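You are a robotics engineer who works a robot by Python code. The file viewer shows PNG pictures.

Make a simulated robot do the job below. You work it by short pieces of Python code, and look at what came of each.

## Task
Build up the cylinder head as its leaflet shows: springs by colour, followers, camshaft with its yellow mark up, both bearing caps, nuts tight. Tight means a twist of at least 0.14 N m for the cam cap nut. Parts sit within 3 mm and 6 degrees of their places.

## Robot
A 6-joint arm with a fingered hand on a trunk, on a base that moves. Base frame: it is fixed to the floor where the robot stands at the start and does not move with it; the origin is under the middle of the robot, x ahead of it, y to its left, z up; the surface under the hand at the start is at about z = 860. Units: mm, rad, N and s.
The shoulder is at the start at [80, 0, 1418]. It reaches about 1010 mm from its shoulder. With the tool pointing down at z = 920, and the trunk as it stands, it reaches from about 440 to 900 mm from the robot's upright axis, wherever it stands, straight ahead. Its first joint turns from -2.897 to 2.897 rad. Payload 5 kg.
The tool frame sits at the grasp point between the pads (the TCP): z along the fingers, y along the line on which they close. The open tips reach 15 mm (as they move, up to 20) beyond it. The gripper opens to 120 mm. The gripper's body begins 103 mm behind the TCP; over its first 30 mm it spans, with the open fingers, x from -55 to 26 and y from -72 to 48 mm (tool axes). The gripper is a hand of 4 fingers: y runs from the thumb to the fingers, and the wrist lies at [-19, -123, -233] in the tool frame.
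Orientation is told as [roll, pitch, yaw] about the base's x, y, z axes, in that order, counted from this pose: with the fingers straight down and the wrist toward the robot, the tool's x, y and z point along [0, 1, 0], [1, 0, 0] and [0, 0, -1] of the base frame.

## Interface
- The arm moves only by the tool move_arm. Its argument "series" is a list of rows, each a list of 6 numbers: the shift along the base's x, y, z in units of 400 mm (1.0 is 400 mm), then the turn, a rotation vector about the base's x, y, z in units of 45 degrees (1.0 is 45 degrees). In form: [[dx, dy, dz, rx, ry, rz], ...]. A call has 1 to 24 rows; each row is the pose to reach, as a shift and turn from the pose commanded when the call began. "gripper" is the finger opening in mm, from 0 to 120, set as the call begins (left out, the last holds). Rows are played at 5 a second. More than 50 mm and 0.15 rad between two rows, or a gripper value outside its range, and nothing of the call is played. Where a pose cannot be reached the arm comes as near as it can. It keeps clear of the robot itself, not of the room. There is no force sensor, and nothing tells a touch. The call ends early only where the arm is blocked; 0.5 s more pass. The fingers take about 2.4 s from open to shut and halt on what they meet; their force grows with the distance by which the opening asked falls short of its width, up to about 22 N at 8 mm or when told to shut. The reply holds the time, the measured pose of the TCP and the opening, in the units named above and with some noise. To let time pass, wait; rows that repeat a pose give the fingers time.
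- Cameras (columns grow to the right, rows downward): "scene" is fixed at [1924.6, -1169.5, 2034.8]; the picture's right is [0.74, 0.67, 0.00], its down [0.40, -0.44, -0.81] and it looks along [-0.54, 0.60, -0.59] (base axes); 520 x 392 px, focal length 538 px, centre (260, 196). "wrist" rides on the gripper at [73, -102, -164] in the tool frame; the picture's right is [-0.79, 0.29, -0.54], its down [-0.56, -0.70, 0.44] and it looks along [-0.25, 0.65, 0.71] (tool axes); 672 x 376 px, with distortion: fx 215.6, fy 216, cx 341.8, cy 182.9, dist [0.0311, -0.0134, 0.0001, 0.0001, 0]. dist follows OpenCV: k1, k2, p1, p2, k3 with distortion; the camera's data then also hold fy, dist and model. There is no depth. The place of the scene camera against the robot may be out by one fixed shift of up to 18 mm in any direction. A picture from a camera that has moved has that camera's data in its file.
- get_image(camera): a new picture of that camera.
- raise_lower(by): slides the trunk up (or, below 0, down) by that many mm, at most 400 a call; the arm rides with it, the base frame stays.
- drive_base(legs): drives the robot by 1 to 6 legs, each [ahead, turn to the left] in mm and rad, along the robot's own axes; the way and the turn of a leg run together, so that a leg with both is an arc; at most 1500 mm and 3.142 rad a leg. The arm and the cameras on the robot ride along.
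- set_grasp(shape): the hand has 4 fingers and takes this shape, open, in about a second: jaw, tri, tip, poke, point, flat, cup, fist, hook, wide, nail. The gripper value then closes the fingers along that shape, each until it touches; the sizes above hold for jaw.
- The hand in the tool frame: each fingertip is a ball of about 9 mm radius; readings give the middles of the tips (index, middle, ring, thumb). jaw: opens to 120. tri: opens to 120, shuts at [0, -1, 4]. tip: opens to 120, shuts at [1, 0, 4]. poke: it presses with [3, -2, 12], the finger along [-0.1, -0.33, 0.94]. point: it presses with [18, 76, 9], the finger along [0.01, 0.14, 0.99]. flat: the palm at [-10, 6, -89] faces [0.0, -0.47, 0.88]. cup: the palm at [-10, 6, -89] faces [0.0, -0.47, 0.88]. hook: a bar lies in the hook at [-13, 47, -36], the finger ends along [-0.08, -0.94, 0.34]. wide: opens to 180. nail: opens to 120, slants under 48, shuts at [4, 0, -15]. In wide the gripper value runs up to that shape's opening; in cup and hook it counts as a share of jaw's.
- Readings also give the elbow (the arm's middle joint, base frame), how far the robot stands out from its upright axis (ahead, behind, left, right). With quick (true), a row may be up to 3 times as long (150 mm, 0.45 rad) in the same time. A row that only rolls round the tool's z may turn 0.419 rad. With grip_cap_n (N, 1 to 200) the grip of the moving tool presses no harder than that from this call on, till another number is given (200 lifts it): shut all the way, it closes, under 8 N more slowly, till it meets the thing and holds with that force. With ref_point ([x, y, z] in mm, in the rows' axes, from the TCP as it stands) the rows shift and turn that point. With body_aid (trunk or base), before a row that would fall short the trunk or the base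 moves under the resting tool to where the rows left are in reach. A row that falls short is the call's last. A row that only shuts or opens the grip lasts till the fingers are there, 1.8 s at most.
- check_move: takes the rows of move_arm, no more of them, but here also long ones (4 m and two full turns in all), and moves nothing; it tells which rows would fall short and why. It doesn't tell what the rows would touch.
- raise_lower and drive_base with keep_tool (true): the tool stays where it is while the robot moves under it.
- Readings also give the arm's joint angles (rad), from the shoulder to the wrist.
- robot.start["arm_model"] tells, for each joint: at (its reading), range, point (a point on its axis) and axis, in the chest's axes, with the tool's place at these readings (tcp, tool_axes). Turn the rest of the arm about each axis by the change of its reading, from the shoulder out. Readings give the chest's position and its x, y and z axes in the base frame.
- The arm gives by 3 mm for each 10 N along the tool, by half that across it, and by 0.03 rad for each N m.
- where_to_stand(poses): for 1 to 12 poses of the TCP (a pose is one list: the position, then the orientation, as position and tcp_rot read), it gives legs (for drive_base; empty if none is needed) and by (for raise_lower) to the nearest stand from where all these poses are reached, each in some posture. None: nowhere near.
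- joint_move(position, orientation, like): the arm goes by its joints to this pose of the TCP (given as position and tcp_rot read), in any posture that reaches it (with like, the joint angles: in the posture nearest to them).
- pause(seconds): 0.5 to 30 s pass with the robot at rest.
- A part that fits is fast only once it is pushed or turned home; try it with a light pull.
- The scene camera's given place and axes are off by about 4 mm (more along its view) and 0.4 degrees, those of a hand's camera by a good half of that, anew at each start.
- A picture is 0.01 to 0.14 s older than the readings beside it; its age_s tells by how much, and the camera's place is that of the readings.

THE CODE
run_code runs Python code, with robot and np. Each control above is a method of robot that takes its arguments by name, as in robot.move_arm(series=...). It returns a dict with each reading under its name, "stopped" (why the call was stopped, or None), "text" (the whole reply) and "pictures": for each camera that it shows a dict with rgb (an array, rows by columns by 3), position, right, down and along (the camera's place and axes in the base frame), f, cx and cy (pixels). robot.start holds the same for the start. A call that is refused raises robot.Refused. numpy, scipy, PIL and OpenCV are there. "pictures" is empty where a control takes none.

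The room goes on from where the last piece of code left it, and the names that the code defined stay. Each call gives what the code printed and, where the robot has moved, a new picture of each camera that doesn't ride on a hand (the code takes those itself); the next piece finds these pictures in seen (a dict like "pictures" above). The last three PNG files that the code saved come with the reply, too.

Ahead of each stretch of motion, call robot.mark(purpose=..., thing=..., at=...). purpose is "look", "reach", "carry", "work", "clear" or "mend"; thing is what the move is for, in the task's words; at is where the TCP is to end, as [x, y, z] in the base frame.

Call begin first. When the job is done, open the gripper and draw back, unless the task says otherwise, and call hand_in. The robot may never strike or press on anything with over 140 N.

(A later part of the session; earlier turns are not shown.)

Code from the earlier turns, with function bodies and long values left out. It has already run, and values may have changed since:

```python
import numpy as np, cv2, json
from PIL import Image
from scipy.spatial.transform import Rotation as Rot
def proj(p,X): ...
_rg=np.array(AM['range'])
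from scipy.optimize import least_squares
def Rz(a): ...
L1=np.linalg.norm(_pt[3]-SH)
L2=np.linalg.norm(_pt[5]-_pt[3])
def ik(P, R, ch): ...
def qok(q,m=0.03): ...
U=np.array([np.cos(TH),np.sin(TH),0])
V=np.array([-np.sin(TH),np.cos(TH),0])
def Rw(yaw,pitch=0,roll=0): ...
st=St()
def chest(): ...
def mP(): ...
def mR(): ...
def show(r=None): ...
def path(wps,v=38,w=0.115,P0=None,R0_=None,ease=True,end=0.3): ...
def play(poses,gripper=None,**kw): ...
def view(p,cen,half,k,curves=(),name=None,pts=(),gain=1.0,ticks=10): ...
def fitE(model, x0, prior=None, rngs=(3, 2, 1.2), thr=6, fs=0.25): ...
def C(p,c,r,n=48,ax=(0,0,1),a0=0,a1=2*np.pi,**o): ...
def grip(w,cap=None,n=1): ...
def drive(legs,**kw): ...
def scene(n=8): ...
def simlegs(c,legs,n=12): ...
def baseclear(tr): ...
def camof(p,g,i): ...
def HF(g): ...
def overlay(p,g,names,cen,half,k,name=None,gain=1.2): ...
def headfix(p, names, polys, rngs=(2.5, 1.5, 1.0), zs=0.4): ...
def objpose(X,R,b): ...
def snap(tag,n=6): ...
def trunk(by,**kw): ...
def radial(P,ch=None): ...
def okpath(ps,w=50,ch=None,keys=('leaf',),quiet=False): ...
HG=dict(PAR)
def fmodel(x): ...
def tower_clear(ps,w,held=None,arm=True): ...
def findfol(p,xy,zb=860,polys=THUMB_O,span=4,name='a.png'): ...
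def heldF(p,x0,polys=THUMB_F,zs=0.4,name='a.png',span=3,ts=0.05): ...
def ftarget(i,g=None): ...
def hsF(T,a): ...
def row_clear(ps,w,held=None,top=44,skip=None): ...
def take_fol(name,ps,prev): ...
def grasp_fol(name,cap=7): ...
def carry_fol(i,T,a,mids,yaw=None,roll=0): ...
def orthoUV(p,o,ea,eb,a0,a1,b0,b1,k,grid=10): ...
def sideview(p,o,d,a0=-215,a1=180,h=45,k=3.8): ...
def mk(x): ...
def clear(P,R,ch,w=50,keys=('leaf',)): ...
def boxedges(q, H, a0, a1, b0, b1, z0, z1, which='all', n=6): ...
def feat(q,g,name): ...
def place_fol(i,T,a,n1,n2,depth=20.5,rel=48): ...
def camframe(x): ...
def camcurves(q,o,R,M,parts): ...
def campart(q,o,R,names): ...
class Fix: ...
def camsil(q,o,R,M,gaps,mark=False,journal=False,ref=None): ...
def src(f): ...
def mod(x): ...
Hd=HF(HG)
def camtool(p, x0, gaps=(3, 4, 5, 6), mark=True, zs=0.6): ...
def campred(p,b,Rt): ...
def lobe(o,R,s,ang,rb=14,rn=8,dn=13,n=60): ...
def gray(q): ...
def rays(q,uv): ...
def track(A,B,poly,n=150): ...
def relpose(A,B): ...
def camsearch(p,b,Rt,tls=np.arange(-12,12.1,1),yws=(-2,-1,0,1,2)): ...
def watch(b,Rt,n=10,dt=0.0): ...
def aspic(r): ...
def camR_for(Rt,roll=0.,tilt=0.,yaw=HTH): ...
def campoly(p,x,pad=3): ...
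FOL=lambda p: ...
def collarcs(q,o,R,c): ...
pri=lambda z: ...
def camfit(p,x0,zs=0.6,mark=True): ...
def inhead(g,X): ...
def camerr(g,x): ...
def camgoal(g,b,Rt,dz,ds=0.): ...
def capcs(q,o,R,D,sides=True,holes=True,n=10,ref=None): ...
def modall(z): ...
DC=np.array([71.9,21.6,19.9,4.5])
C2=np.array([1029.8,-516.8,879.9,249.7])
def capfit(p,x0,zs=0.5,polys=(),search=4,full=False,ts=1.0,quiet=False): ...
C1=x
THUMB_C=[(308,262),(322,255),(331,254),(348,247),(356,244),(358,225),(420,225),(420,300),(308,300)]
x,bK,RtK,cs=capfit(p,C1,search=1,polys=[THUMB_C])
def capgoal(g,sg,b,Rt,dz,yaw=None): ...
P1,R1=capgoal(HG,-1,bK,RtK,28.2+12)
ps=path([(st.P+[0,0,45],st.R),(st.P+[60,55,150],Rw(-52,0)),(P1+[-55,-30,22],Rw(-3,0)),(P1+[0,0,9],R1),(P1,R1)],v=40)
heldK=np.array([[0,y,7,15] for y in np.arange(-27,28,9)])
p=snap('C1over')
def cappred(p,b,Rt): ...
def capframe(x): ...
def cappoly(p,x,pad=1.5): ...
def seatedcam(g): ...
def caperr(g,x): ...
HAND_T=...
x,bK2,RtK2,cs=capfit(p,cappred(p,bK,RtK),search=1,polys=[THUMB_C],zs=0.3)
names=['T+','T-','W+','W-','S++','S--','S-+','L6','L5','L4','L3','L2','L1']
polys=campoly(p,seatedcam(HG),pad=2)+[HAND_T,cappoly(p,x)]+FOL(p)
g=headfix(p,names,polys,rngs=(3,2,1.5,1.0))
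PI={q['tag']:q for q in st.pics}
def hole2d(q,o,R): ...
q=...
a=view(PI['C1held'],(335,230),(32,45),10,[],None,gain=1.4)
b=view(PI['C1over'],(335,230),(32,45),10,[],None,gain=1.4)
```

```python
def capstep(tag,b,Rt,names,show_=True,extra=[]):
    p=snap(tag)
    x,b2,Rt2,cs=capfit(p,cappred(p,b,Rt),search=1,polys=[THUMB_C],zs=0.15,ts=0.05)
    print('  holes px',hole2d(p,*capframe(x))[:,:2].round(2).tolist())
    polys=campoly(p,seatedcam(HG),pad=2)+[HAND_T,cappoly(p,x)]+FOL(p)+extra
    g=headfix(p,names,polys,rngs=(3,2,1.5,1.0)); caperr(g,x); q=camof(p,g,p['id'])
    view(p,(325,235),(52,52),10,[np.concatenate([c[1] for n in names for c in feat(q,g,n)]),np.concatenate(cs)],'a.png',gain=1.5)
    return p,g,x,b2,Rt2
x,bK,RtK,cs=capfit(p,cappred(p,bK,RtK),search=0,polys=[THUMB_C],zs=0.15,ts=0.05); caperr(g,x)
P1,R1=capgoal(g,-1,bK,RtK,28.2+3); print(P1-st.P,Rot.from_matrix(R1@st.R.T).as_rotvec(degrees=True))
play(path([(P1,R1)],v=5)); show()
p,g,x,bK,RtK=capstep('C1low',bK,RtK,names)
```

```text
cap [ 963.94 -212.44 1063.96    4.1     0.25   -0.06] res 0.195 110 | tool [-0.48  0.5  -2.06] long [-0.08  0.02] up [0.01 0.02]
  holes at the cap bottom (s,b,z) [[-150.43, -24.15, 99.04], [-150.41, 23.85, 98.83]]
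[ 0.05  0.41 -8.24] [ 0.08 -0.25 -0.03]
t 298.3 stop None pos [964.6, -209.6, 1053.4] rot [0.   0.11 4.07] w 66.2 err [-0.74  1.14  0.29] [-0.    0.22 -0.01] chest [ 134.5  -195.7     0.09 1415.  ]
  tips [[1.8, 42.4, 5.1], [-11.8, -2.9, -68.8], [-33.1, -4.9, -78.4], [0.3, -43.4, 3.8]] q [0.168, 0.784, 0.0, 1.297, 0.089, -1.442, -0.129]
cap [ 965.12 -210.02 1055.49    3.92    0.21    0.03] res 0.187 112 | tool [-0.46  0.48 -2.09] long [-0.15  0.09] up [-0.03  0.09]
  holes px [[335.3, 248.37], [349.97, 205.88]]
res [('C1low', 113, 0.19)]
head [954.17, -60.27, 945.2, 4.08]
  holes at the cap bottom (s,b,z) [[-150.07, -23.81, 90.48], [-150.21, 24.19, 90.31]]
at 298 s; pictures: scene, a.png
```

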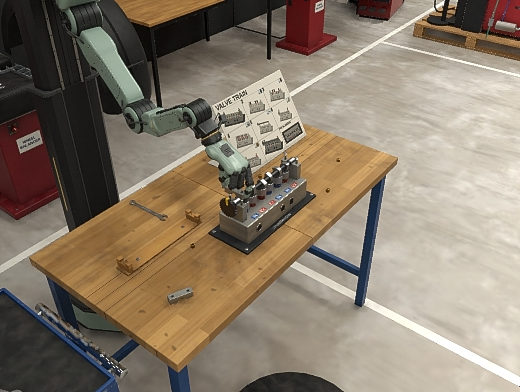

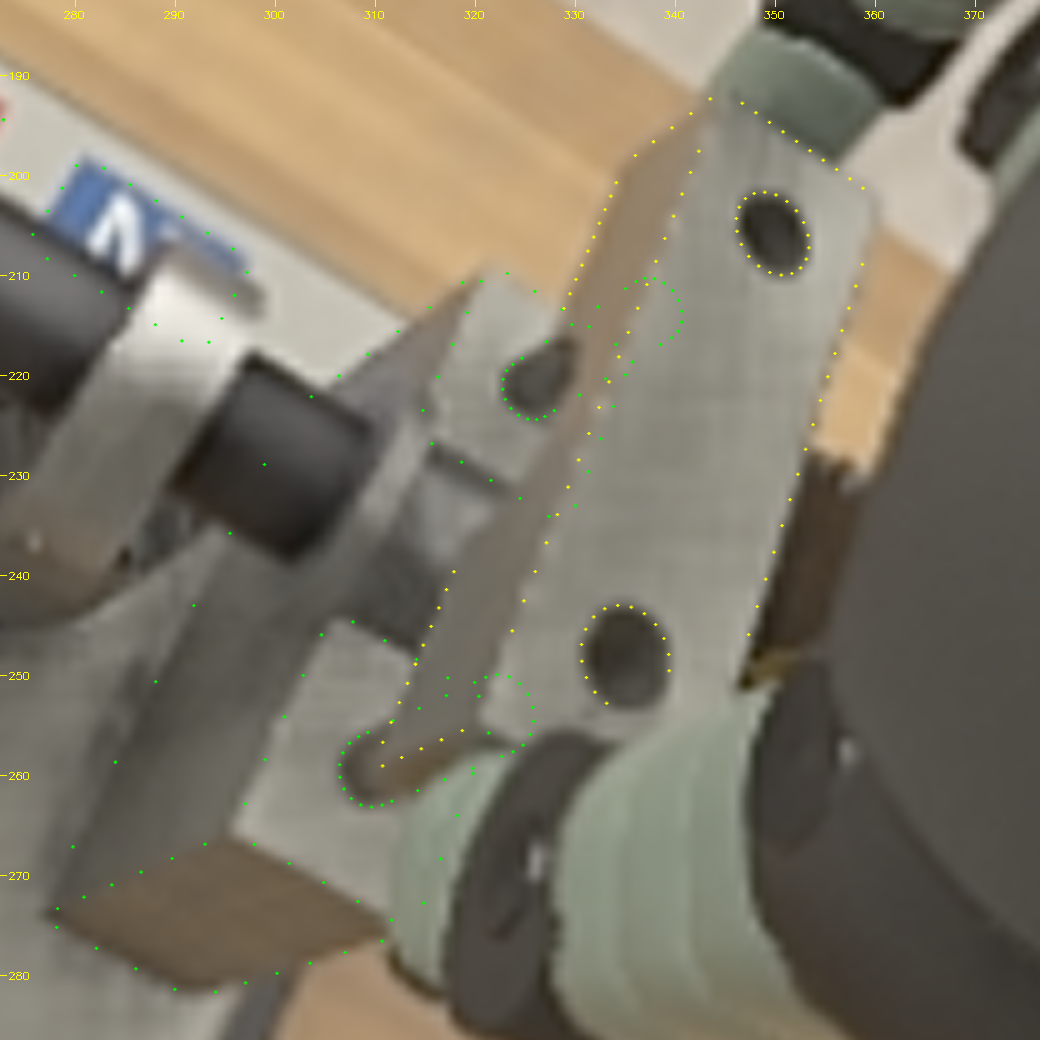

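```python
play([(st.P+[0,0,-d],st.R) for d in (2.5,5,8)]); show()
p,g,x,b2,Rt2=capstep('C1in',bK,RtK,names)
```

```text
t 299.3 stop None pos [963.0, -209.7, 1045.4] rot [0.   0.11 4.07] w 66.2 err [-2.34  1.04  0.29] [-0.    0.22 -0.01] chest [ 134.6  -195.6     0.09 1415.  ]
  tips [[1.8, 42.4, 5.1], [-11.8, -2.9, -68.8], [-33.1, -4.9, -78.4], [0.3, -43.4, 3.8]] q [0.168, 0.773, 0.0, 1.292, 0.091, -1.426, -0.131]
cap [ 963.5  -210.11 1047.53    3.83    0.27    0.07] res 0.17 107 | tool [-0.45  0.46 -2.13] long [-0.24  0.15] up [-0.07  0.15]
  holes px [[335.28, 248.35], [349.96, 205.88]]
res [('C1in', 83, 0.19)]
head [953.73, -60.17, 945.39, 4.09]
  holes at the cap bottom (s,b,z) [[-150.12, -25.05, 82.35], [-150.34, 22.95, 82.13]]
at 299 s; pictures: scene, a.png
```

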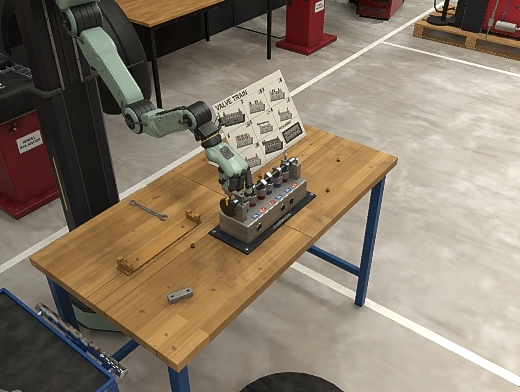

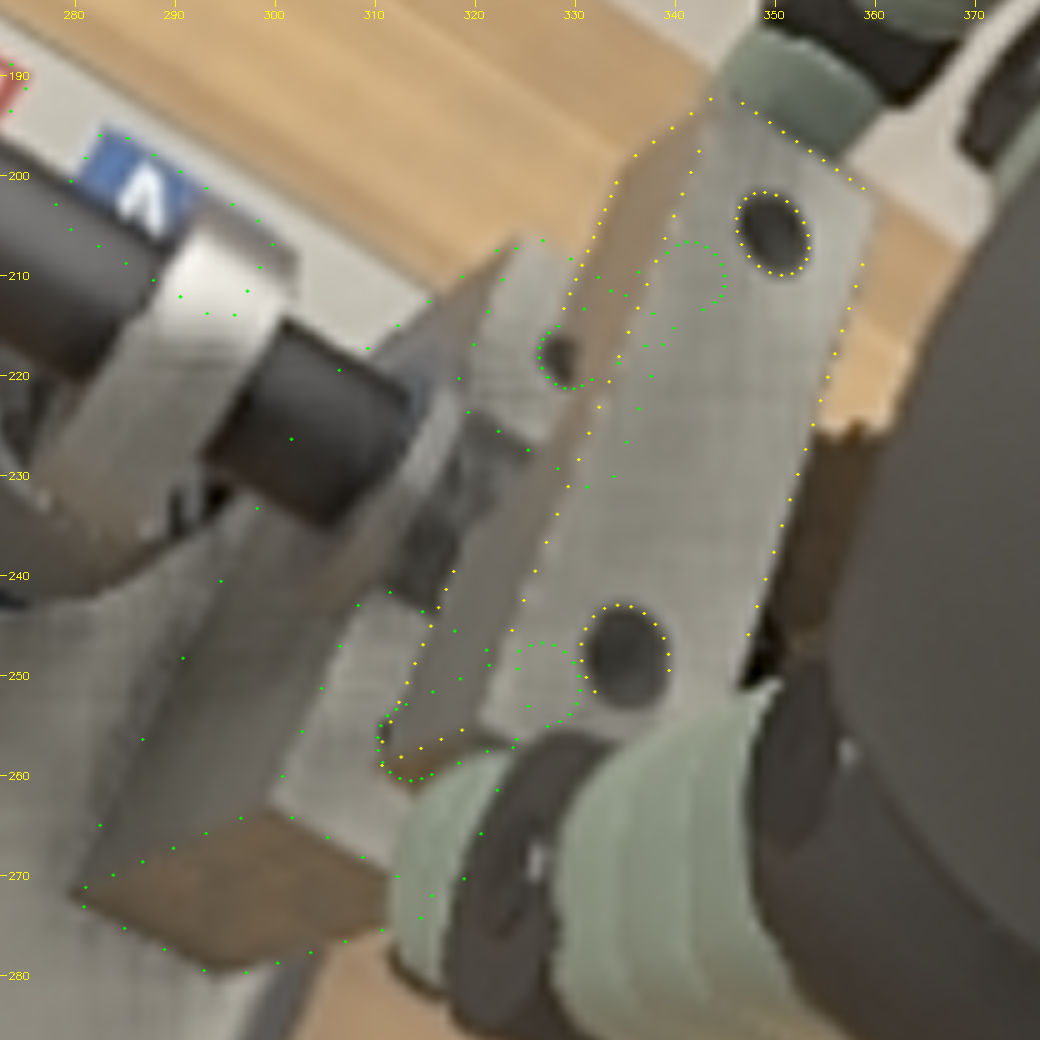

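```python
d=0.6*U+0.6*V
play([(st.P+d+[0,0,-z],st.R) for z in (3,8,12.5,16.5,20.5,23.5)]); show()
p,g,x,b2,Rt2=capstep('C1down',bK,RtK,names)
```

```text
t 300.9 stop None pos [963.8, -209.6, 1022.7] rot [ 0.06 -0.06  4.01] w 66.2 err [-2.09  0.49  1.09] [ 0.07  0.05 -0.06] chest [ 134.3  -195.6     0.09 1415.  ]
  tips [[1.8, 42.4, 5.1], [-11.8, -2.9, -68.8], [-33.1, -4.9, -78.4], [0.3, -43.4, 3.8]] q [0.166, 0.754, 0.0, 1.258, 0.091, -1.374, -0.134]
cap [ 962.18 -209.23 1026.87    2.99    0.08    0.06] res 0.177 88 | tool [ 0.49 -1.58 -4.17] long [-1.02  0.14] up [-0.    0.14]
  holes px [[335.5, 249.43], [350.02, 206.74]]
res [('C1down', 36, 0.11)]
head [953.22, -60.61, 945.32, 4.0]
  holes at the cap bottom (s,b,z) [[-148.44, -25.45, 61.68], [-149.28, 22.54, 61.61]]
at 301 s; pictures: scene, a.png
```

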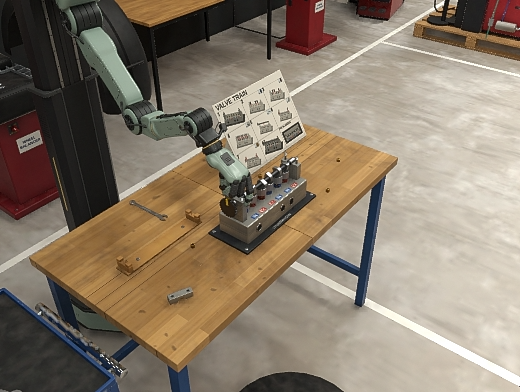

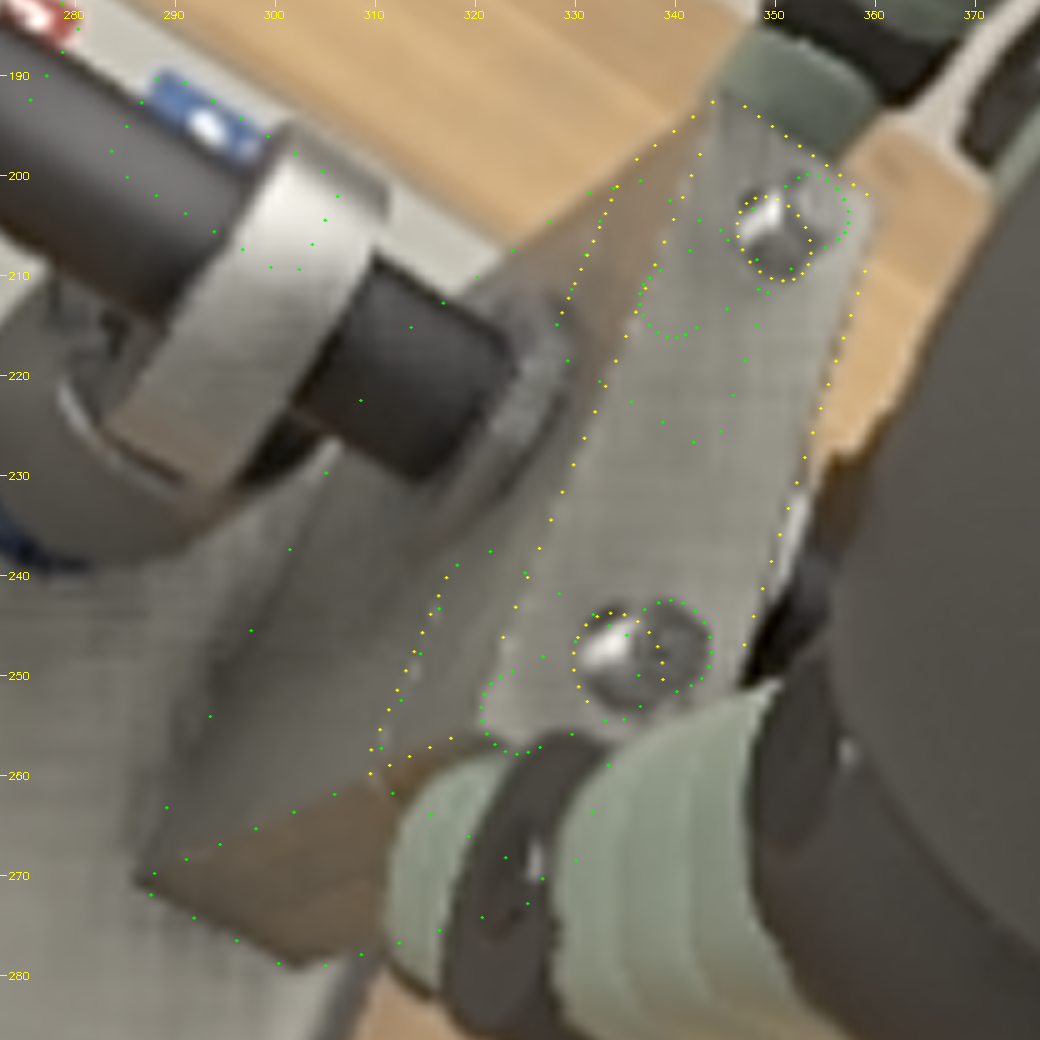

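```python
c=chest(); hd=np.degrees(c[2])
for d,zz,pt in [(700,1195,0),(737,1195,0),(700,1195,-10),(650,1195,-10)]:
    P=np.r_[c[0]+d*np.cos(c[2]),c[1]+d*np.sin(c[2]),zz]; q=ik(P,Rw(hd,pt),c); print(d,zz,pt,None if q is None else q.round(2))
KG=np.array([1408,345,np.radians(226)-2*np.pi])
uv=lambda p:np.array([p[0]*U[0]+p[1]*U[1],p[0]*V[0]+p[1]*V[1]])
base=st.last['robot x, y, heading']; print(base,c)
def legsN(z):
    a0,L1_,L2_=z; h1=c[2]+a0; a1=np.radians(4.1)-h1; a2=KG[2]-np.radians(4.1)
    return [(0,a0),(L1_,0),(480*abs(a1),a1),(L2_,0),(350*abs(a2),a2)]
def res(z):
    tr=simlegs(c,legsN(z),n=40); e=tr[-1]; goal=KG[:2]-170*np.array([np.cos(KG[2]),np.sin(KG[2])])
    return np.r_[e[:2]-goal,(uv(tr[80])[0]-25)*0.3]
o_=least_squares(res,[1.7,600,800]); LG=legsN(o_.x); print(np.round(LG,3))
tr=simlegs(c,LG+[(170,0)],n=20); print(baseclear(tr)); print(np.round([uv(t) for t in tr[19::10]]).tolist())
print('dist to near corner',min(np.linalg.norm(uv(t)-[495,492]) for t in tr),'far corner',min(np.linalg.norm(uv(t)-[1155,492]) for t in tr))
for zt in (1415,1350,1300,1270,1240):
    ch=(1410,346,KG[2],zt); print(zt,[None if q is None else q[[1,3,4,5,6]].round(2) for q in (ik(C2[:3]+[0,0,dz],Rw(C2[3],0),ch) for dz in (-3,45,180))])
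```

```text
700 1195 0 [ 0.04  0.75  0.    1.91  0.03 -2.02 -0.02]
737 1195 0 [ 0.04  0.81  0.    1.77  0.02 -1.93 -0.02]
700 1195 -10 [ 0.04  0.65  0.    2.04  0.03 -1.87 -0.02]
650 1195 -10 [ 0.05  0.58  0.    2.21  0.04 -1.97 -0.02]
[131.4, -196.4, 0.086] (134.3, -195.6, np.float64(0.0889126343413384), 1415.0)
[[  0.     1.7 ]
 [628.52   0.  ]
 [824.79  -1.72]
 [819.4    0.  ]
 [843.61  -2.41]]
[51.36 29.05 16.3 ]
[[120.0, -205.0], [74.0, 106.0], [28.0, 417.0], [139.0, 801.0], [503.0, 968.0], [912.0, 968.0], [1322.0, 968.0], [1649.0, 743.0], [1556.0, 357.0], [1493.0, 300.0], [1429.0, 243.0]]
dist to near corner 471.4111950698623 far corner 370.24504034119855
1415 [None, None, None]
1350 [None, None, array([ 1.33,  0.37,  0.04, -1.05, -0.07])]
1300 [None, None, array([ 1.37,  0.43,  0.04, -1.15, -0.06])]
1270 [None, None, array([ 1.41,  0.42,  0.04, -1.19, -0.06])]
1240 [None, None, array([ 1.47,  0.38,  0.04, -1.2 , -0.06])]
at 301 s; pictures: none, as the robot has not moved
```

```python
robot.mark(purpose='clear',thing='bearing cap',at=[float(a) for a in mP()+[0,0,50]])
grip(88); 
Pd=np.r_[c[0]+737*np.cos(c[2]),c[1]+737*np.sin(c[2]),1195]
ps=path([(st.P+[0,0,45],st.R),(Pd,Rw(hd,0))],v=40); print(okpath(ps,88))
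play(ps); show()
p=snap('C1done')
Image.fromarray(cv2.resize(p['rgb'],None,fx=2,fy=2,interpolation=cv2.INTER_CUBIC)).save('a.png')
s=scene(); view(s,Hd(-20,0,60),(55,45),11,[],'b.png',gain=1.3)
```

```text
rows 8 clear 161 q4min 1.27 q6min -1.93 maxdq 0.11
True
t 304.4 stop None pos [867.3, -129.9, 1195.7] rot [ 0.23 -0.11  4.98] w 90.2 err [-1.09  0.26  0.7 ] [ 0.24 -0.09 -0.11] chest [ 134.3  -195.6     0.09 1415.  ]
  tips [[-0.7, 53.3, 4.6], [-11.4, -5.4, -55.8], [-32.9, -7.7, -66.6], [1.2, -54.1, 4.1]] q [0.035, 0.799, 0.0, 1.785, 0.023, -1.937, -0.017]
at 304 s; pictures: scene, a.png, b.png
```

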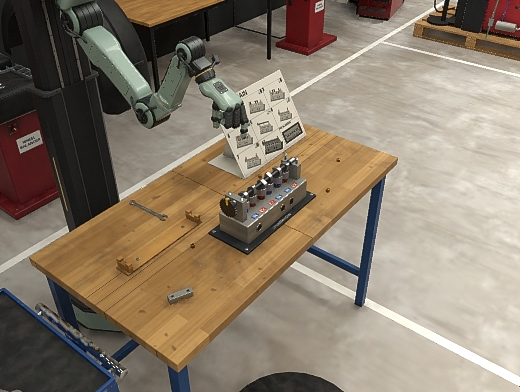

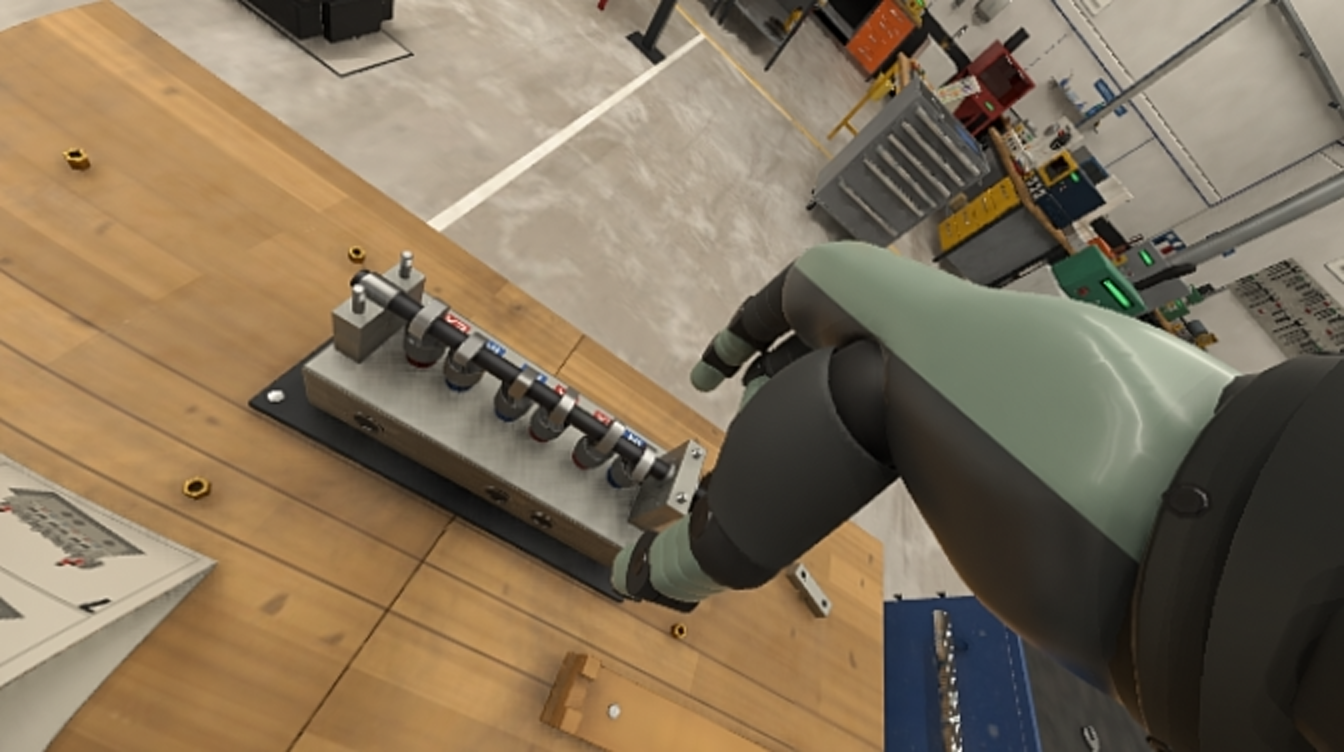

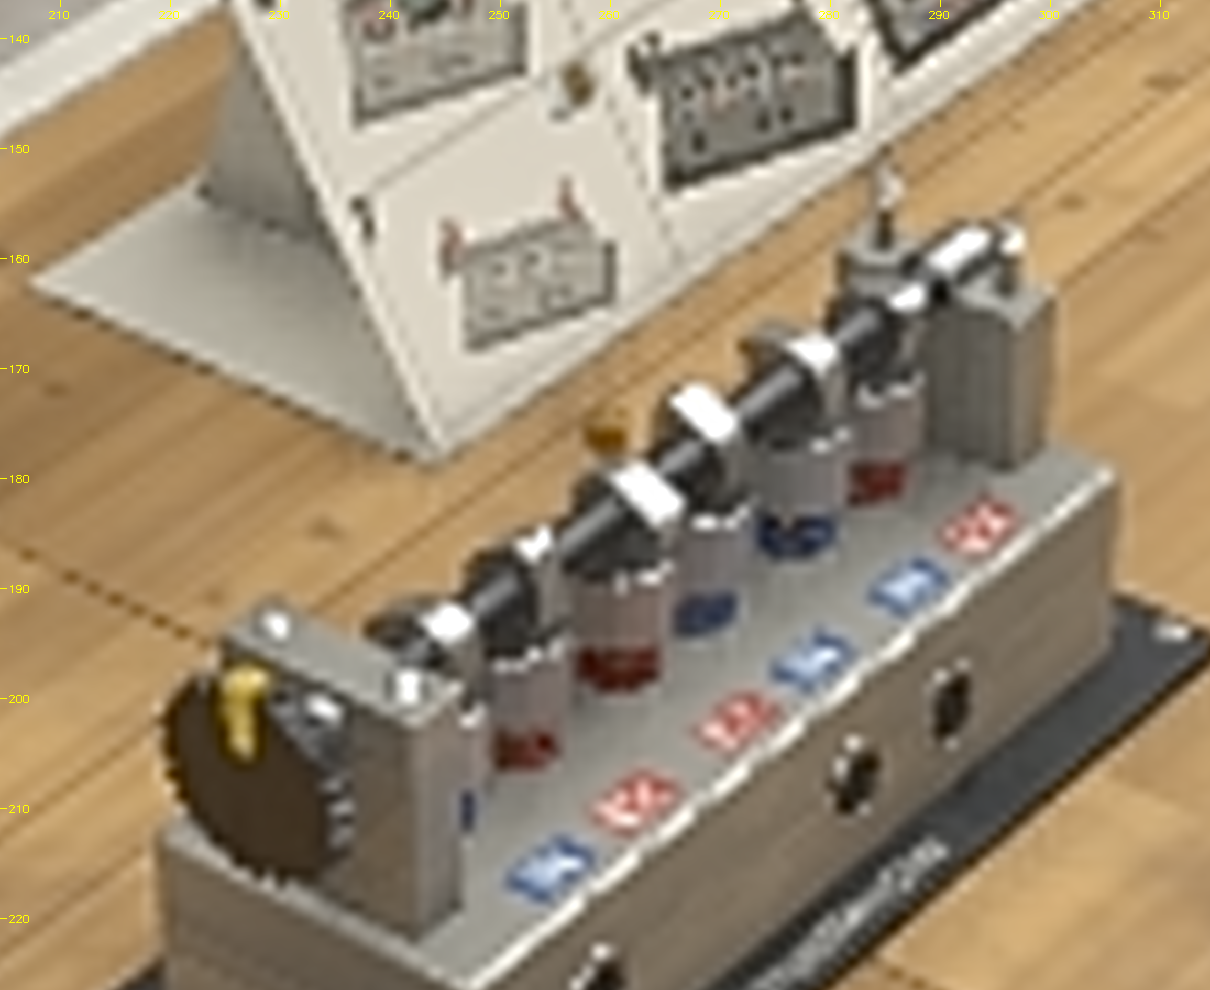

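```python
c=chest(); o_=least_squares(res,[1.7,600,800]); LG=legsN(o_.x); print(np.round(LG,3))
tr=simlegs(c,LG+[(170,0)],n=12); cl=[]
for x_,y_,h_ in tr:
    D=Rz(h_-c[2]); P=D@(mP()-[c[0],c[1],0])+[x_,y_,0]; cl.append(round(clear(P,D@mR(),(x_,y_,h_,c[3]),90,keys=('leaf','head','table'))))
print(min(cl),baseclear(tr))
assert min(cl)>40
robot.mark(purpose='reach',thing='bearing cap',at=[float(a) for a in C2[:3]+[0,0,-3]])
drive(LG)
c=chest(); print('want',simlegs(tr[0],[(0,0)])[-1]*0+tr[59])
```

```text
[[  0.     1.7 ]
 [628.52   0.  ]
 [824.79  -1.72]
 [819.4    0.  ]
 [843.61  -2.41]]
48 [51.12 28.69 16.91]
t 329.6 stop None pos [973.2, -122.1, 1193.2] rot [   0.06    0.17 -136.54] w 90.2 err [ 1.87  0.65 -1.8 ] [ 0.08 -0.16 -0.05] chest [1505.8   384.7    -2.38 1415.3 ]
  tips [[-0.7, 53.3, 4.6], [-11.4, -5.4, -55.8], [-32.9, -7.7, -66.6], [1.2, -54.1, 4.1]] q [0.037, 0.801, 0.0, 1.782, 0.023, -1.939, -0.019]
[1508.9, 381.7, -2.385] [804.0, 296.0, 338.0, 338.0]
want [1526.85  466.83   -2.34]
at 330 s; pictures: scene
```

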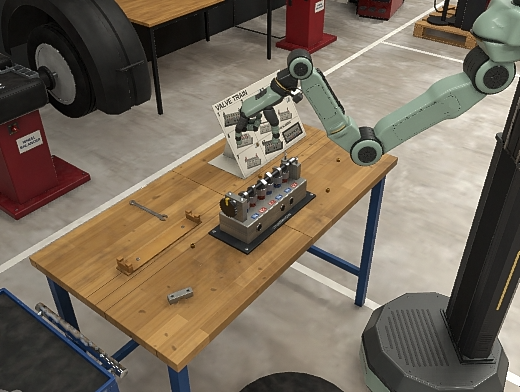

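```python
print(_rg, L1,L2)
STUD={(sg,sb):Hd(sg*150,sb*24,79.4) for sg in (-1,1) for sb in (-1,1)}
NUT={'N1':np.array([942,395,866.]),'N2':np.array([1035,197,866.]),'N3':np.array([788,99,866.]),'N4':np.array([888,-342,866.])}
def yawrange(P,ch,w=25,mc=15,pitch=0,q4=0.45):
    r,d=radial(P,ch); ys=np.arange(r-170,r+171,5); ok=[]
    for y in ys:
        q=ik(P,Rw(y,pitch),ch); ok.append(qok(q,0.05) and q[3]>q4 and clear(P,Rw(y,pitch),ch,w,keys=('leaf',))>mc)
    ok=np.array(ok); runs=[]; i=0
    while i<len(ys):
        if ok[i]:
            j=i
            while j+1<len(ys) and ok[j+1]: j+=1
            runs.append((round(ys[i]),round(ys[j]))); i=j+1
        else: i+=1
    return round(r),round(d),runs
for hdg in (226,245):
  for zt in (1350,1415,1480,1550):
    ch=(1410,346,np.radians(hdg),zt); print(hdg,zt)
    print('   ',[(k,yawrange(v+[0,0,0],ch)) for k,v in STUD.items()])
    print('   ',[(k,yawrange(v,ch)) for k,v in NUT.items()])
```

```text
[[-2.86  2.86]
 [-1.15  2.16]
 [ 0.    0.  ]
 [ 0.03  2.57]
 [-2.86  2.86]
 [-2.01  2.01]
 [-3.    3.  ]] 408.956452449402 341.994751421714
226 1350
    [((-1, -1), (230, 651, [(170, 305)])), ((-1, 1), (234, 619, [(184, 294)])), ((1, -1), (205, 481, [])), ((1, 1), (207, 436, []))]
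    [('N1', (166, 426, [(101, 231)])), ('N2', (196, 332, [(136, 146), (216, 256)])), ('N3', (199, 597, [])), ('N4', (234, 784, [(184, 269)]))]
226 1415
    [((-1, -1), (230, 651, [(150, 330), (345, 345)])), ((-1, 1), (234, 619, [(164, 314)])), ((1, -1), (205, 481, [(165, 250)])), ((1, 1), (207, 436, [(172, 242)]))]
    [('N1', (166, 426, [(86, 251)])), ('N2', (196, 332, [(121, 131), (231, 271)])), ('N3', (199, 597, [(79, 84)])), ('N4', (234, 784, [(199, 249)]))]
226 1480
    [((-1, -1), (230, 651, [(130, 335)])), ((-1, 1), (234, 619, [(149, 344), (359, 359)])), ((1, -1), (205, 481, [(140, 270)])), ((1, 1), (207, 436, [(147, 267)]))]
    [('N1', (166, 426, [(71, 271)])), ('N2', (196, 332, [(106, 126), (231, 286)])), ('N3', (199, 597, [])), ('N4', (234, 784, []))]
226 1550
    [((-1, -1), (230, 651, [(120, 320)])), ((-1, 1), (234, 619, [(109, 339)])), ((1, -1), (205, 481, [(125, 290)])), ((1, 1), (207, 436, [(132, 287)]))]
    [('N1', (166, 426, [(41, 316)])), ('N2', (196, 332, [(86, 126), (231, 311)])), ('N3', (199, 597, [])), ('N4', (234, 784, []))]
245 1350
    [((-1, -1), (228, 654, [(168, 303)])), ((-1, 1), (231, 620, [(181, 291)])), ((1, -1), (202, 495, [])), ((1, 1), (204, 449, []))]
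    [('N1', (164, 451, [(99, 234)])), ('N2', (193, 350, [(133, 253)])), ('N3', (197, 614, [])), ('N4', (232, 786, [(182, 267)]))]
245 1415
    [((-1, -1), (228, 654, [(148, 338)])), ((-1, 1), (231, 620, [(161, 311)])), ((1, -1), (202, 495, [(157, 247)])), ((1, 1), (204, 449, [(169, 244)]))]
    [('N1', (164, 451, [(84, 249)])), ('N2', (193, 350, [(118, 143), (198, 268)])), ('N3', (197, 614, [(82, 87)])), ('N4', (232, 786, [(202, 247)]))]
245 1480
    [((-1, -1), (228, 654, [(108, 108), (123, 328)])), ((-1, 1), (231, 620, [(146, 351)])), ((1, -1), (202, 495, [(137, 272)])), ((1, 1), (204, 449, [(144, 264)]))]
    [('N1', (164, 451, [(64, 274)])), ('N2', (193, 350, [(103, 138), (203, 288)])), ('N3', (197, 614, [])), ('N4', (232, 786, []))]
245 1550
    [((-1, -1), (228, 654, [(123, 318)])), ((-1, 1), (231, 620, [(106, 336)])), ((1, -1), (202, 495, [(122, 287)])), ((1, 1), (204, 449, [(129, 284)]))]
    [('N1', (164, 451, [(4, 329)])), ('N2', (193, 350, [(83, 138), (198, 313)])), ('N3', (197, 614, [])), ('N4', (232, 786, []))]
at 330 s; pictures: none, as the robot has not moved
```

```python
c=chest()
for hdg in (226,235,240,245):
    goal=np.array([1411,347]); H_=np.radians(hdg)-2*np.pi
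    lg=lambda z:[(20,z[0]),(z[1],0),(25,H_-c[2]-z[0])]
    o_=least_squares(lambda z:simlegs(c,lg(z),n=30)[-1,:2]-goal,[-0.5,70]); print(hdg,np.round(lg(o_.x),2).tolist(),baseclear(simlegs(c,lg(o_.x))))
    ch=(1411,347,H_,1250); print('   ',[None if q is None else q[[1,3,5]].round(2) for q in (ik(C2[:3]+[0,0,dz],Rw(C2[3],-4),ch) for dz in (-3,45,100))])
ch=(1411,347,np.radians(240),1415)
for zt in (1415,1480,1550):
    ch=(1411,347,np.radians(240),zt); print(zt,[(y,round(clear(NUT['N3'],Rw(y),ch,23))) for y in range(70,300,15)])
```

```text
226 [[20.0, -0.49], [58.36, 0.0], [25.0, 0.54]] [ 33.08 -10.    17.32]
    [array([ 1.18,  0.42, -0.88]), array([ 1.17,  0.57, -1.03]), array([ 1.21,  0.64, -1.14])]
235 [[20.0, -0.51], [59.06, 0.0], [25.0, 0.72]] [ 30.69 -10.    20.88]
    [array([ 1.15,  0.49, -0.92]), array([ 1.15,  0.62, -1.05]), array([ 1.2 ,  0.68, -1.17])]
240 [[20.0, -0.53], [59.53, 0.0], [25.0, 0.81]] [29.54 -9.78 20.54]
    [array([ 1.14,  0.5 , -0.93]), array([ 1.15,  0.63, -1.06]), array([ 1.19,  0.69, -1.17])]
245 [[20.0, -0.54], [60.05, 0.0], [25.0, 0.91]] [28.53 -9.07 18.46]
    [array([ 1.14,  0.51, -0.93]), array([ 1.15,  0.63, -1.06]), array([ 1.19,  0.7 , -1.17])]
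1415 [(70, -1), (85, 16), (100, 10), (115, 4), (130, -2), (145, -8), (160, -11), (175, -12), (190, -12), (205, -12), (220, -9), (235, -3), (250, 3), (265, 6), (280, 10), (295, 14)]
1480 [(70, -999), (85, -999), (100, 10), (115, 4), (130, -2), (145, -8), (160, -11), (175, -12), (190, -12), (205, -12), (220, -9), (235, -3), (250, 3), (265, 6), (280, 10), (295, -999)]
1550 [(70, -999), (85, -999), (100, -999), (115, 4), (130, -2), (145, -8), (160, -11), (175, -12), (190, -12), (205, -12), (220, -9), (235, -3), (250, 3), (265, 6), (280, -999), (295, -999)]
at 330 s; pictures: none, as the robot has not moved
```

```python
goal=np.array([1411,348]); H_=np.radians(238)-2*np.pi
lg=lambda z:[(12,z[0]),(z[1],0),(30,H_-c[2]-z[0])]
o_=least_squares(lambda z:simlegs(c,lg(z),n=30)[-1,:2]-goal,[-0.5,70]); LG=lg(o_.x); print(np.round(LG,2).tolist(),baseclear(simlegs(c,LG)))
tr=simlegs(c,LG); cl=[]
for x_,y_,h_ in tr:
    D=Rz(h_-c[2]); P=D@(mP()-[c[0],c[1],0])+[x_,y_,0]; cl.append(round(clear(P,D@mR(),(x_,y_,h_,c[3]),90,keys=('leaf','head','table'))))
print(min(cl)); assert min(cl)>40
drive(LG)
p=snap('K2')
Image.fromarray(cv2.resize(p['rgb'],None,fx=2,fy=2,interpolation=cv2.INTER_CUBIC)).save('a.png')
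```

```text
[[12.0, -0.53], [62.18, 0.0], [30.0, 0.78]] [33.85 -6.83 18.4 ]
82
t 334.8 stop None pos [1043.3, -285.4, 1196.2] rot [  -0.06    0.06 -120.26] w 90.5 err [1.01 2.8  1.2 ] [ 0.08  0.02 -0.04] chest [1413.3  348.6   -2.1 1415.4]
  tips [[-0.7, 53.3, 4.6], [-11.4, -5.4, -55.8], [-32.9, -7.7, -66.6], [1.2, -54.1, 4.1]] q [0.037, 0.801, 0.0, 1.782, 0.023, -1.941, -0.019]
[1415.5, 349.7, -2.105] [803.0, 296.0, 338.0, 338.0]
at 335 s; pictures: scene, a.png
```

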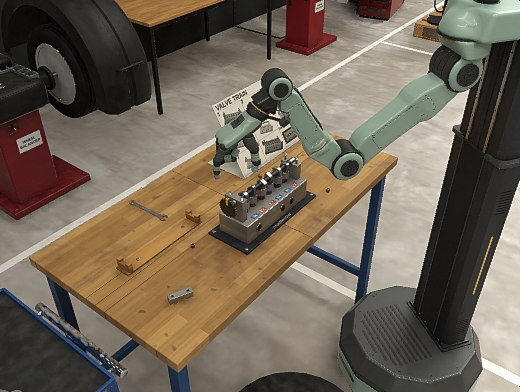

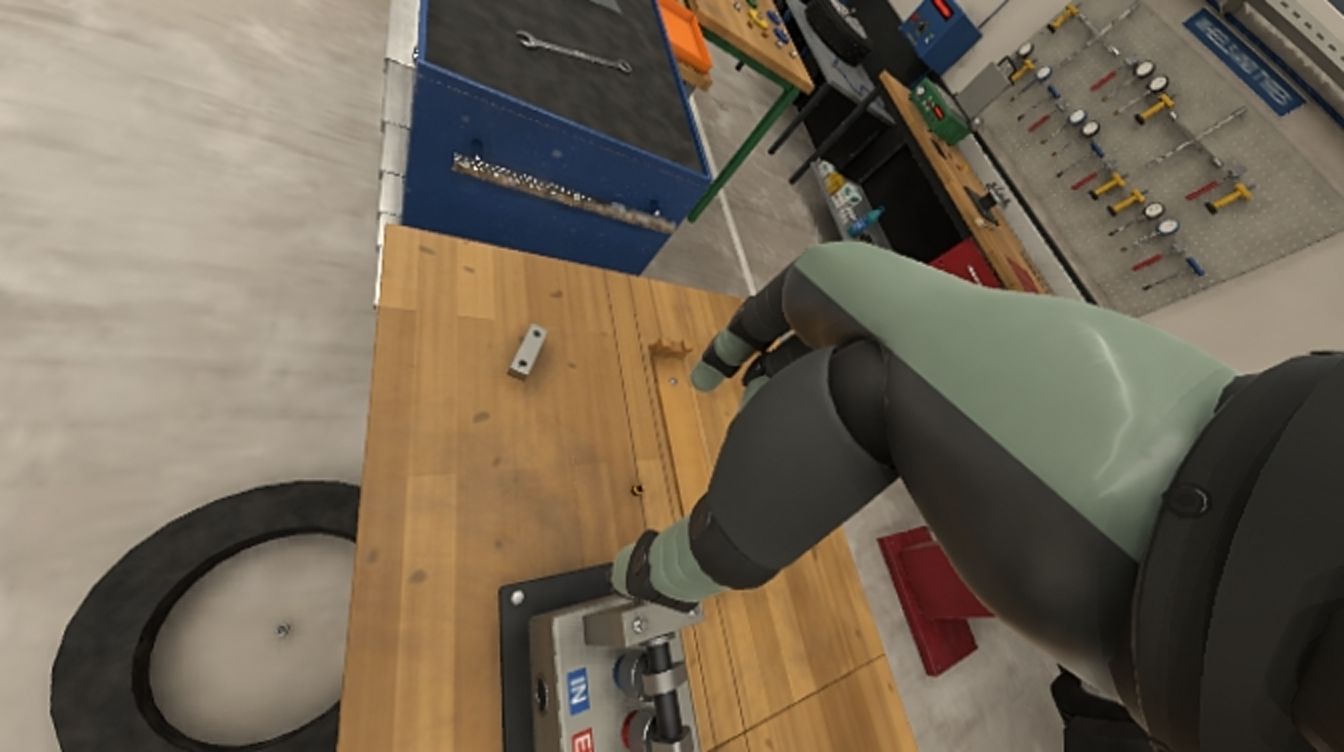

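```python
x,b,Rt,cs=capfit(p,C2,search=8); C2=np.r_[x[:2],879.9,x[3]]
c=chest(); Rc=Rw(C2[3],-4); DZ=165
Pt=C2[:3]+[0,0,-3+45+DZ]
ps=path([(Pt,Rc)],v=42); print(okpath(ps,90,keys=('leaf','head','table')))
ch2=(c[0],c[1],c[2],c[3]-DZ)
print([ik(Pt-[0,0,DZ+d],Rc,ch2).round(2) for d in (0,45)],clear(Pt-[0,0,DZ],Rc,ch2,90,keys=('leaf','head')))
play(ps); trunk(-DZ)
p=snap('C2hover')
x,b,Rt,cs=capfit(p,C2); C2=x
view(p,C2[:3],(50,45),10,cs,'a.png',gain=1.4)
```

```text
cap [1028.78 -516.59  879.93  249.91] res 0.107 120 | tool [104.29 207.31 315.96] long [10.12 -0.07] up [-0.06 -0.06]
rows 9 clear 176 q4min 0.58 q6min -1.9 maxdq 0.21
True
[array([-0.08,  1.16,  0.  ,  0.58,  0.07, -1.03, -0.11]), array([-0.08,  1.17,  0.  ,  0.45,  0.08, -0.9 , -0.12])] 151.52198290392647
t 339.5 stop None pos [1031.2, -515.8, 922.8] rot [   0.23   -3.84 -110.35] w 90.5 err [2.42 0.79 0.4 ] [ 0.07 -0.27 -0.24] chest [1413.7  346.9   -2.1 1251. ]
  tips [[-0.7, 53.3, 4.6], [-11.4, -5.4, -55.8], [-32.9, -7.7, -66.6], [1.2, -54.1, 4.1]] q [-0.086, 1.148, 0.0, 0.618, 0.07, -1.058, -0.101]
cap [1030.57 -516.82  879.04  249.97] res 0.133 131 | tool [-0.41 -1.76 43.74] long [0.31 3.84] up [0.23 3.84]
at 340 s; pictures: scene, a.png
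```

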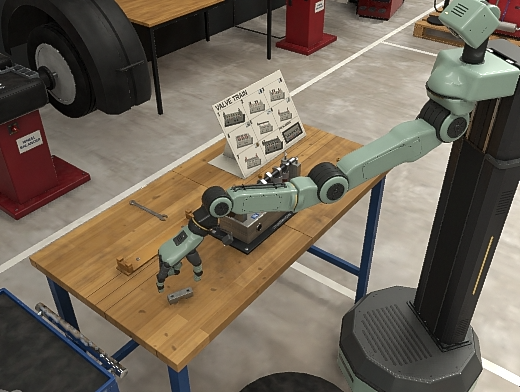

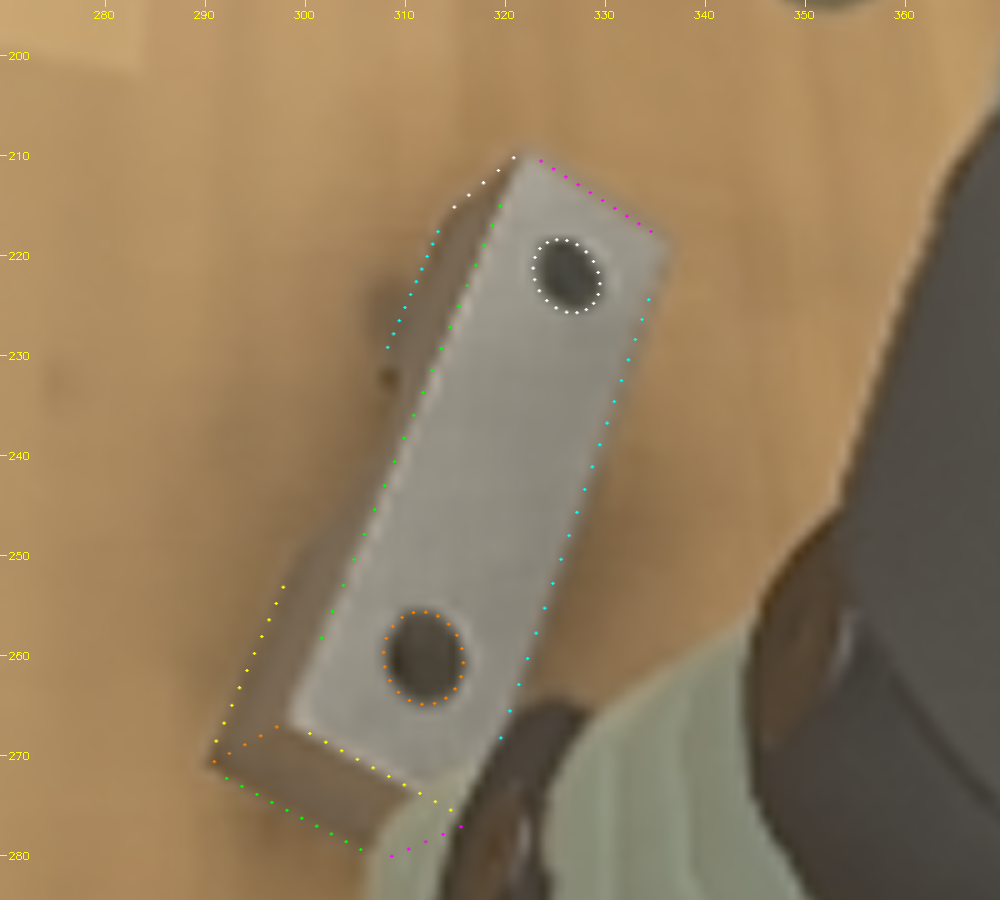

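```python
BC=np.array([0.0,-0.3,-2.0])
P1,R1=objpose(C2[:3],Rw(C2[3],-3),BC)
ps=path([(P1+[0,0,20],R1),(P1,R1)],v=16); print(okpath(ps,90),P1-st.P)
play(ps,gripper=86); show()
p=snap('C2at')
x,b,Rt,cs=capfit(p,C2,search=2,polys=[[(306,272),(322,262),(345,254),(356,244),(358,225),(420,225),(420,300),(306,300)]])
view(p,C2[:3],(65,60),8,cs,'b.png',gain=1.4)
if abs(b[0])<2 and abs(b[1])<3 and -4<b[2]<-0.8:
    grip(0,cap=12); show(); p=snap('C2held')
    x,bK,RtK,cs=capfit(p,x,search=1,polys=[THUMB_C]); print(hole2d(p,*capframe(x)).round(2))
    view(p,C2[:3],(65,60),8,cs,'a.png',gain=1.4)
```

```text
rows 5 clear 198 q4min 0.35 q6min -1.02 maxdq 0.07
True [ -0.77  -1.4  -45.74]
t 341.1 stop None pos [1029.6, -517.3, 877.2] rot [  -0.34   -2.92 -109.84] w 88.2 err [1.59 0.69 0.54] [ 0.26  0.03 -0.07] chest [1413.6  346.8   -2.1 1251. ]
  tips [[-0.5, 51.4, 5.0], [-11.6, -5.0, -54.1], [-33.0, -7.4, -65.1], [-0.6, -53.2, 3.0]] q [-0.086, 1.203, 0.0, 0.375, 0.073, -0.887, -0.122]
cap [1030.37 -516.5   880.74  249.87] res 0.116 115 | tool [ 0.43 -0.83 -3.59] long [-0.28  2.92] up [-0.34  2.92]
t 343.0 stop None pos [1030.4, -517.3, 877.3] rot [  -0.34   -2.81 -109.84] w 65.8 err [2.39 0.69 0.64] [ 0.37 -0.01 -0.07] chest [1413.7  347.    -2.1 1251. ]
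  tips [[0.6, 39.4, 5.8], [-11.2, -5.5, -63.3], [-32.9, -7.9, -71.3], [0.2, -46.7, 3.3]] q [-0.086, 1.203, 0.0, 0.377, 0.073, -0.89, -0.122]
cap [1031.84 -514.05  880.94  250.11] res 0.114 99 | tool [ 0.22 -3.36 -3.81] long [-0.04  2.81] up [-0.34  2.81]
[[334.85 251.21   4.48]
 [348.77 208.15   4.36]]
at 343 s; pictures: scene, b.png, a.png
```

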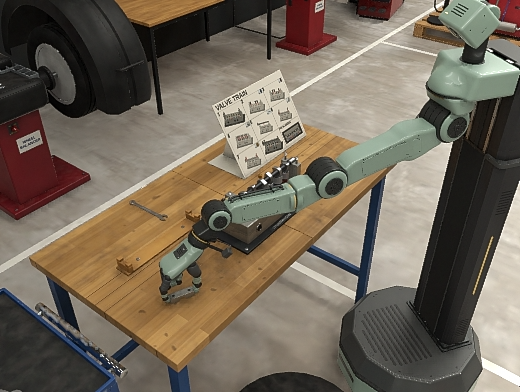

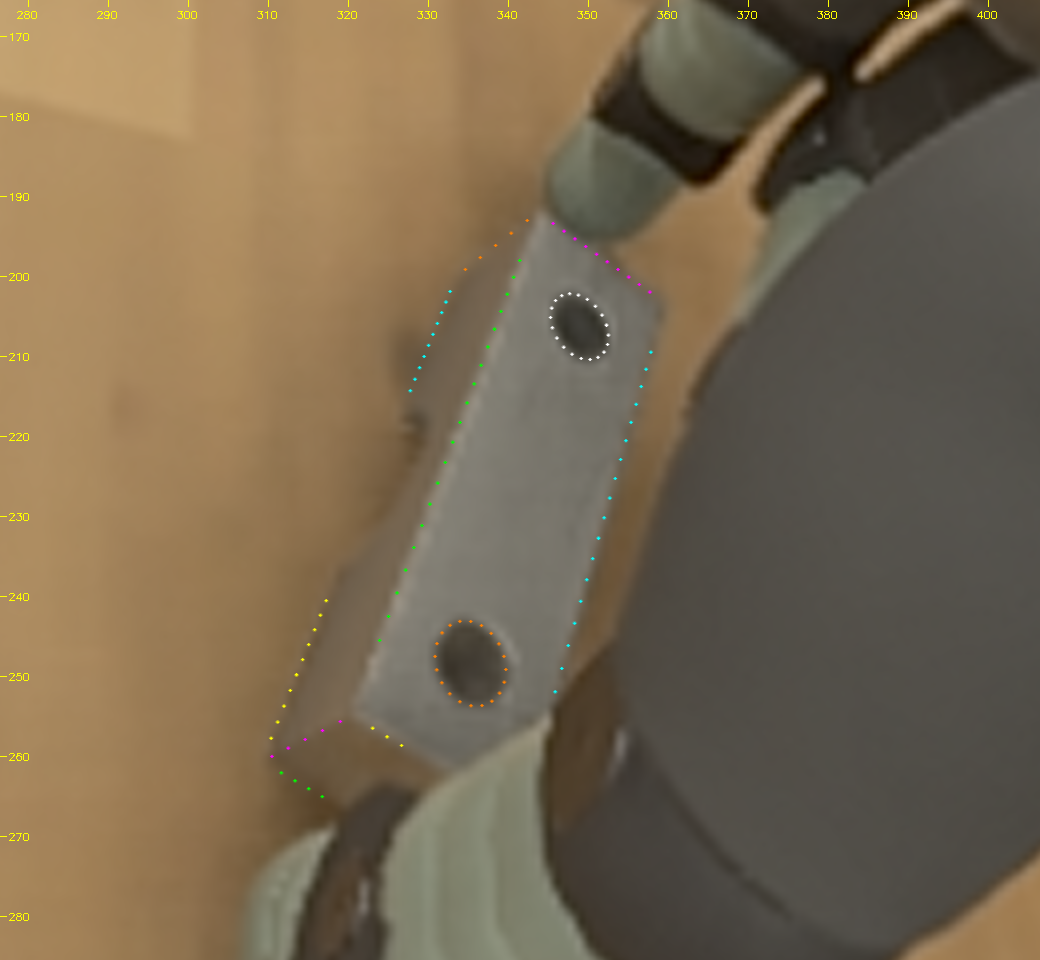

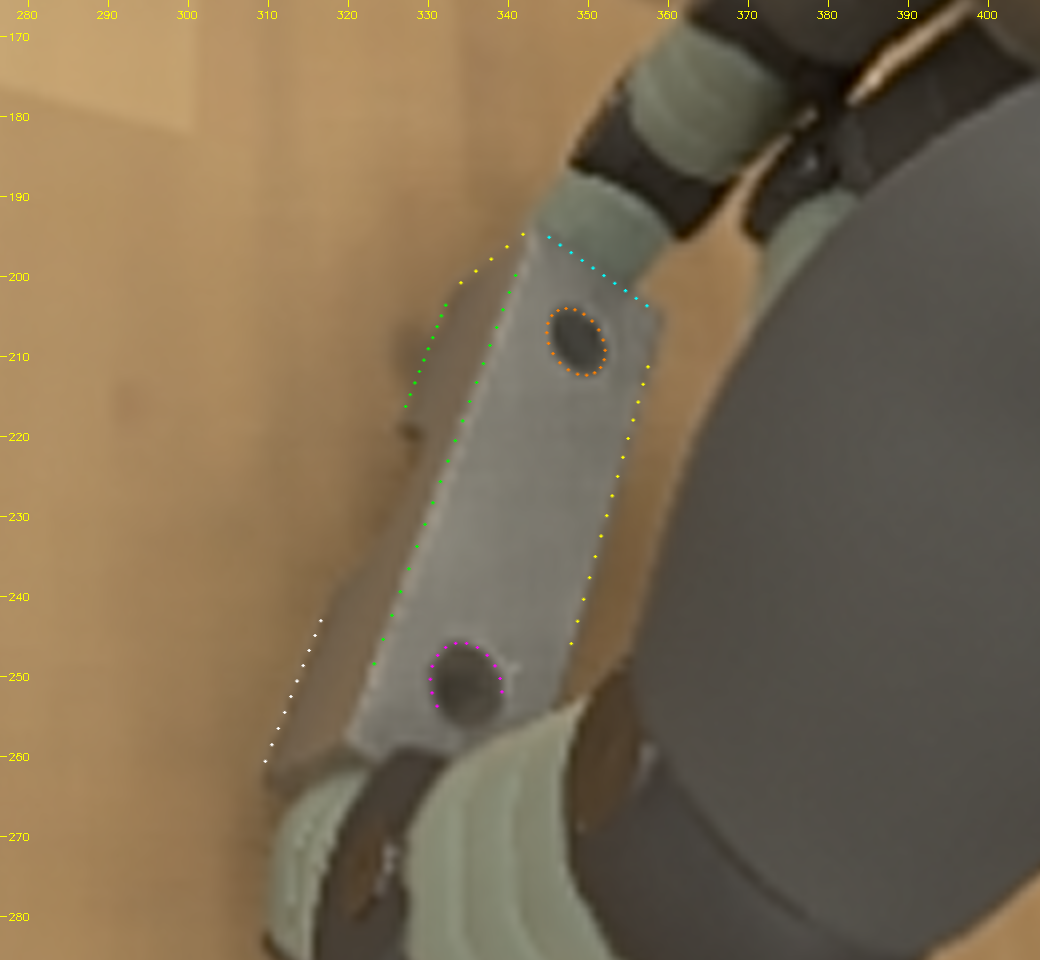

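```python
robot.mark(purpose='carry',thing='bearing cap',at=[float(a) for a in Hd(150,0,76.5)])
c=chest(); ch2=(c[0],c[1],c[2],1530)
P1,R1=capgoal(HG,1,bK,RtK,28.2+12,yaw=184.0)
P0=st.P+[0,0,1530-c[3]]
ps=path([(P1+[25,-120,40],Rw(200,-3)),(P1+[0,0,14],R1),(P1,R1)],v=42,P0=P0,R0_=st.R)
print(okpath(ps,70,ch=ch2,keys=('leaf','head')))
trunk(1530-c[3])
print(tower_clear(ps,70,heldK)); 
play(ps); show()
p=snap('C2over')
Image.fromarray(cv2.resize(p['rgb'],None,fx=2,fy=2,interpolation=cv2.INTER_CUBIC)).save('a.png')
```

```text
rows 18 clear 82 q4min 0.6 q6min -1.62 maxdq 0.25
True
t 347.4 stop None pos [1030.4, -517.2, 1154.0] rot [  -0.29   -2.98 -109.89] w 65.7 err [2.39 0.79 0.84] [ 0.19 -0.01 -0.12] chest [1413.3  345.9   -2.1 1527.5]
  tips [[0.6, 39.4, 5.8], [-10.8, -2.7, -68.8], [-33.0, -5.3, -78.1], [0.2, -46.7, 3.3]] q [-0.086, 1.199, 0.0, 0.384, 0.073, -0.89, -0.122]
[270, 245, 211, 178, 148, 119, 94, 78, 71, 74, 85, 110, 124, 89, 57, 32, 16, 4]
t 351.7 stop None pos [938.8, 87.9, 1062.5] rot [   0.06   -2.75 -175.9 ] w 65.3 err [2.46 0.26 1.08] [-0.03 -0.1  -0.  ] chest [1413.6  346.1   -2.1 1527.5]
  tips [[0.6, 39.4, 5.8], [-10.7, -1.4, -69.2], [-33.5, -5.1, -78.5], [0.4, -45.3, 4.4]] q [0.553, 0.014, 0.0, 2.185, -0.262, -1.552, 0.335]
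at 352 s; pictures: scene, a.png
```

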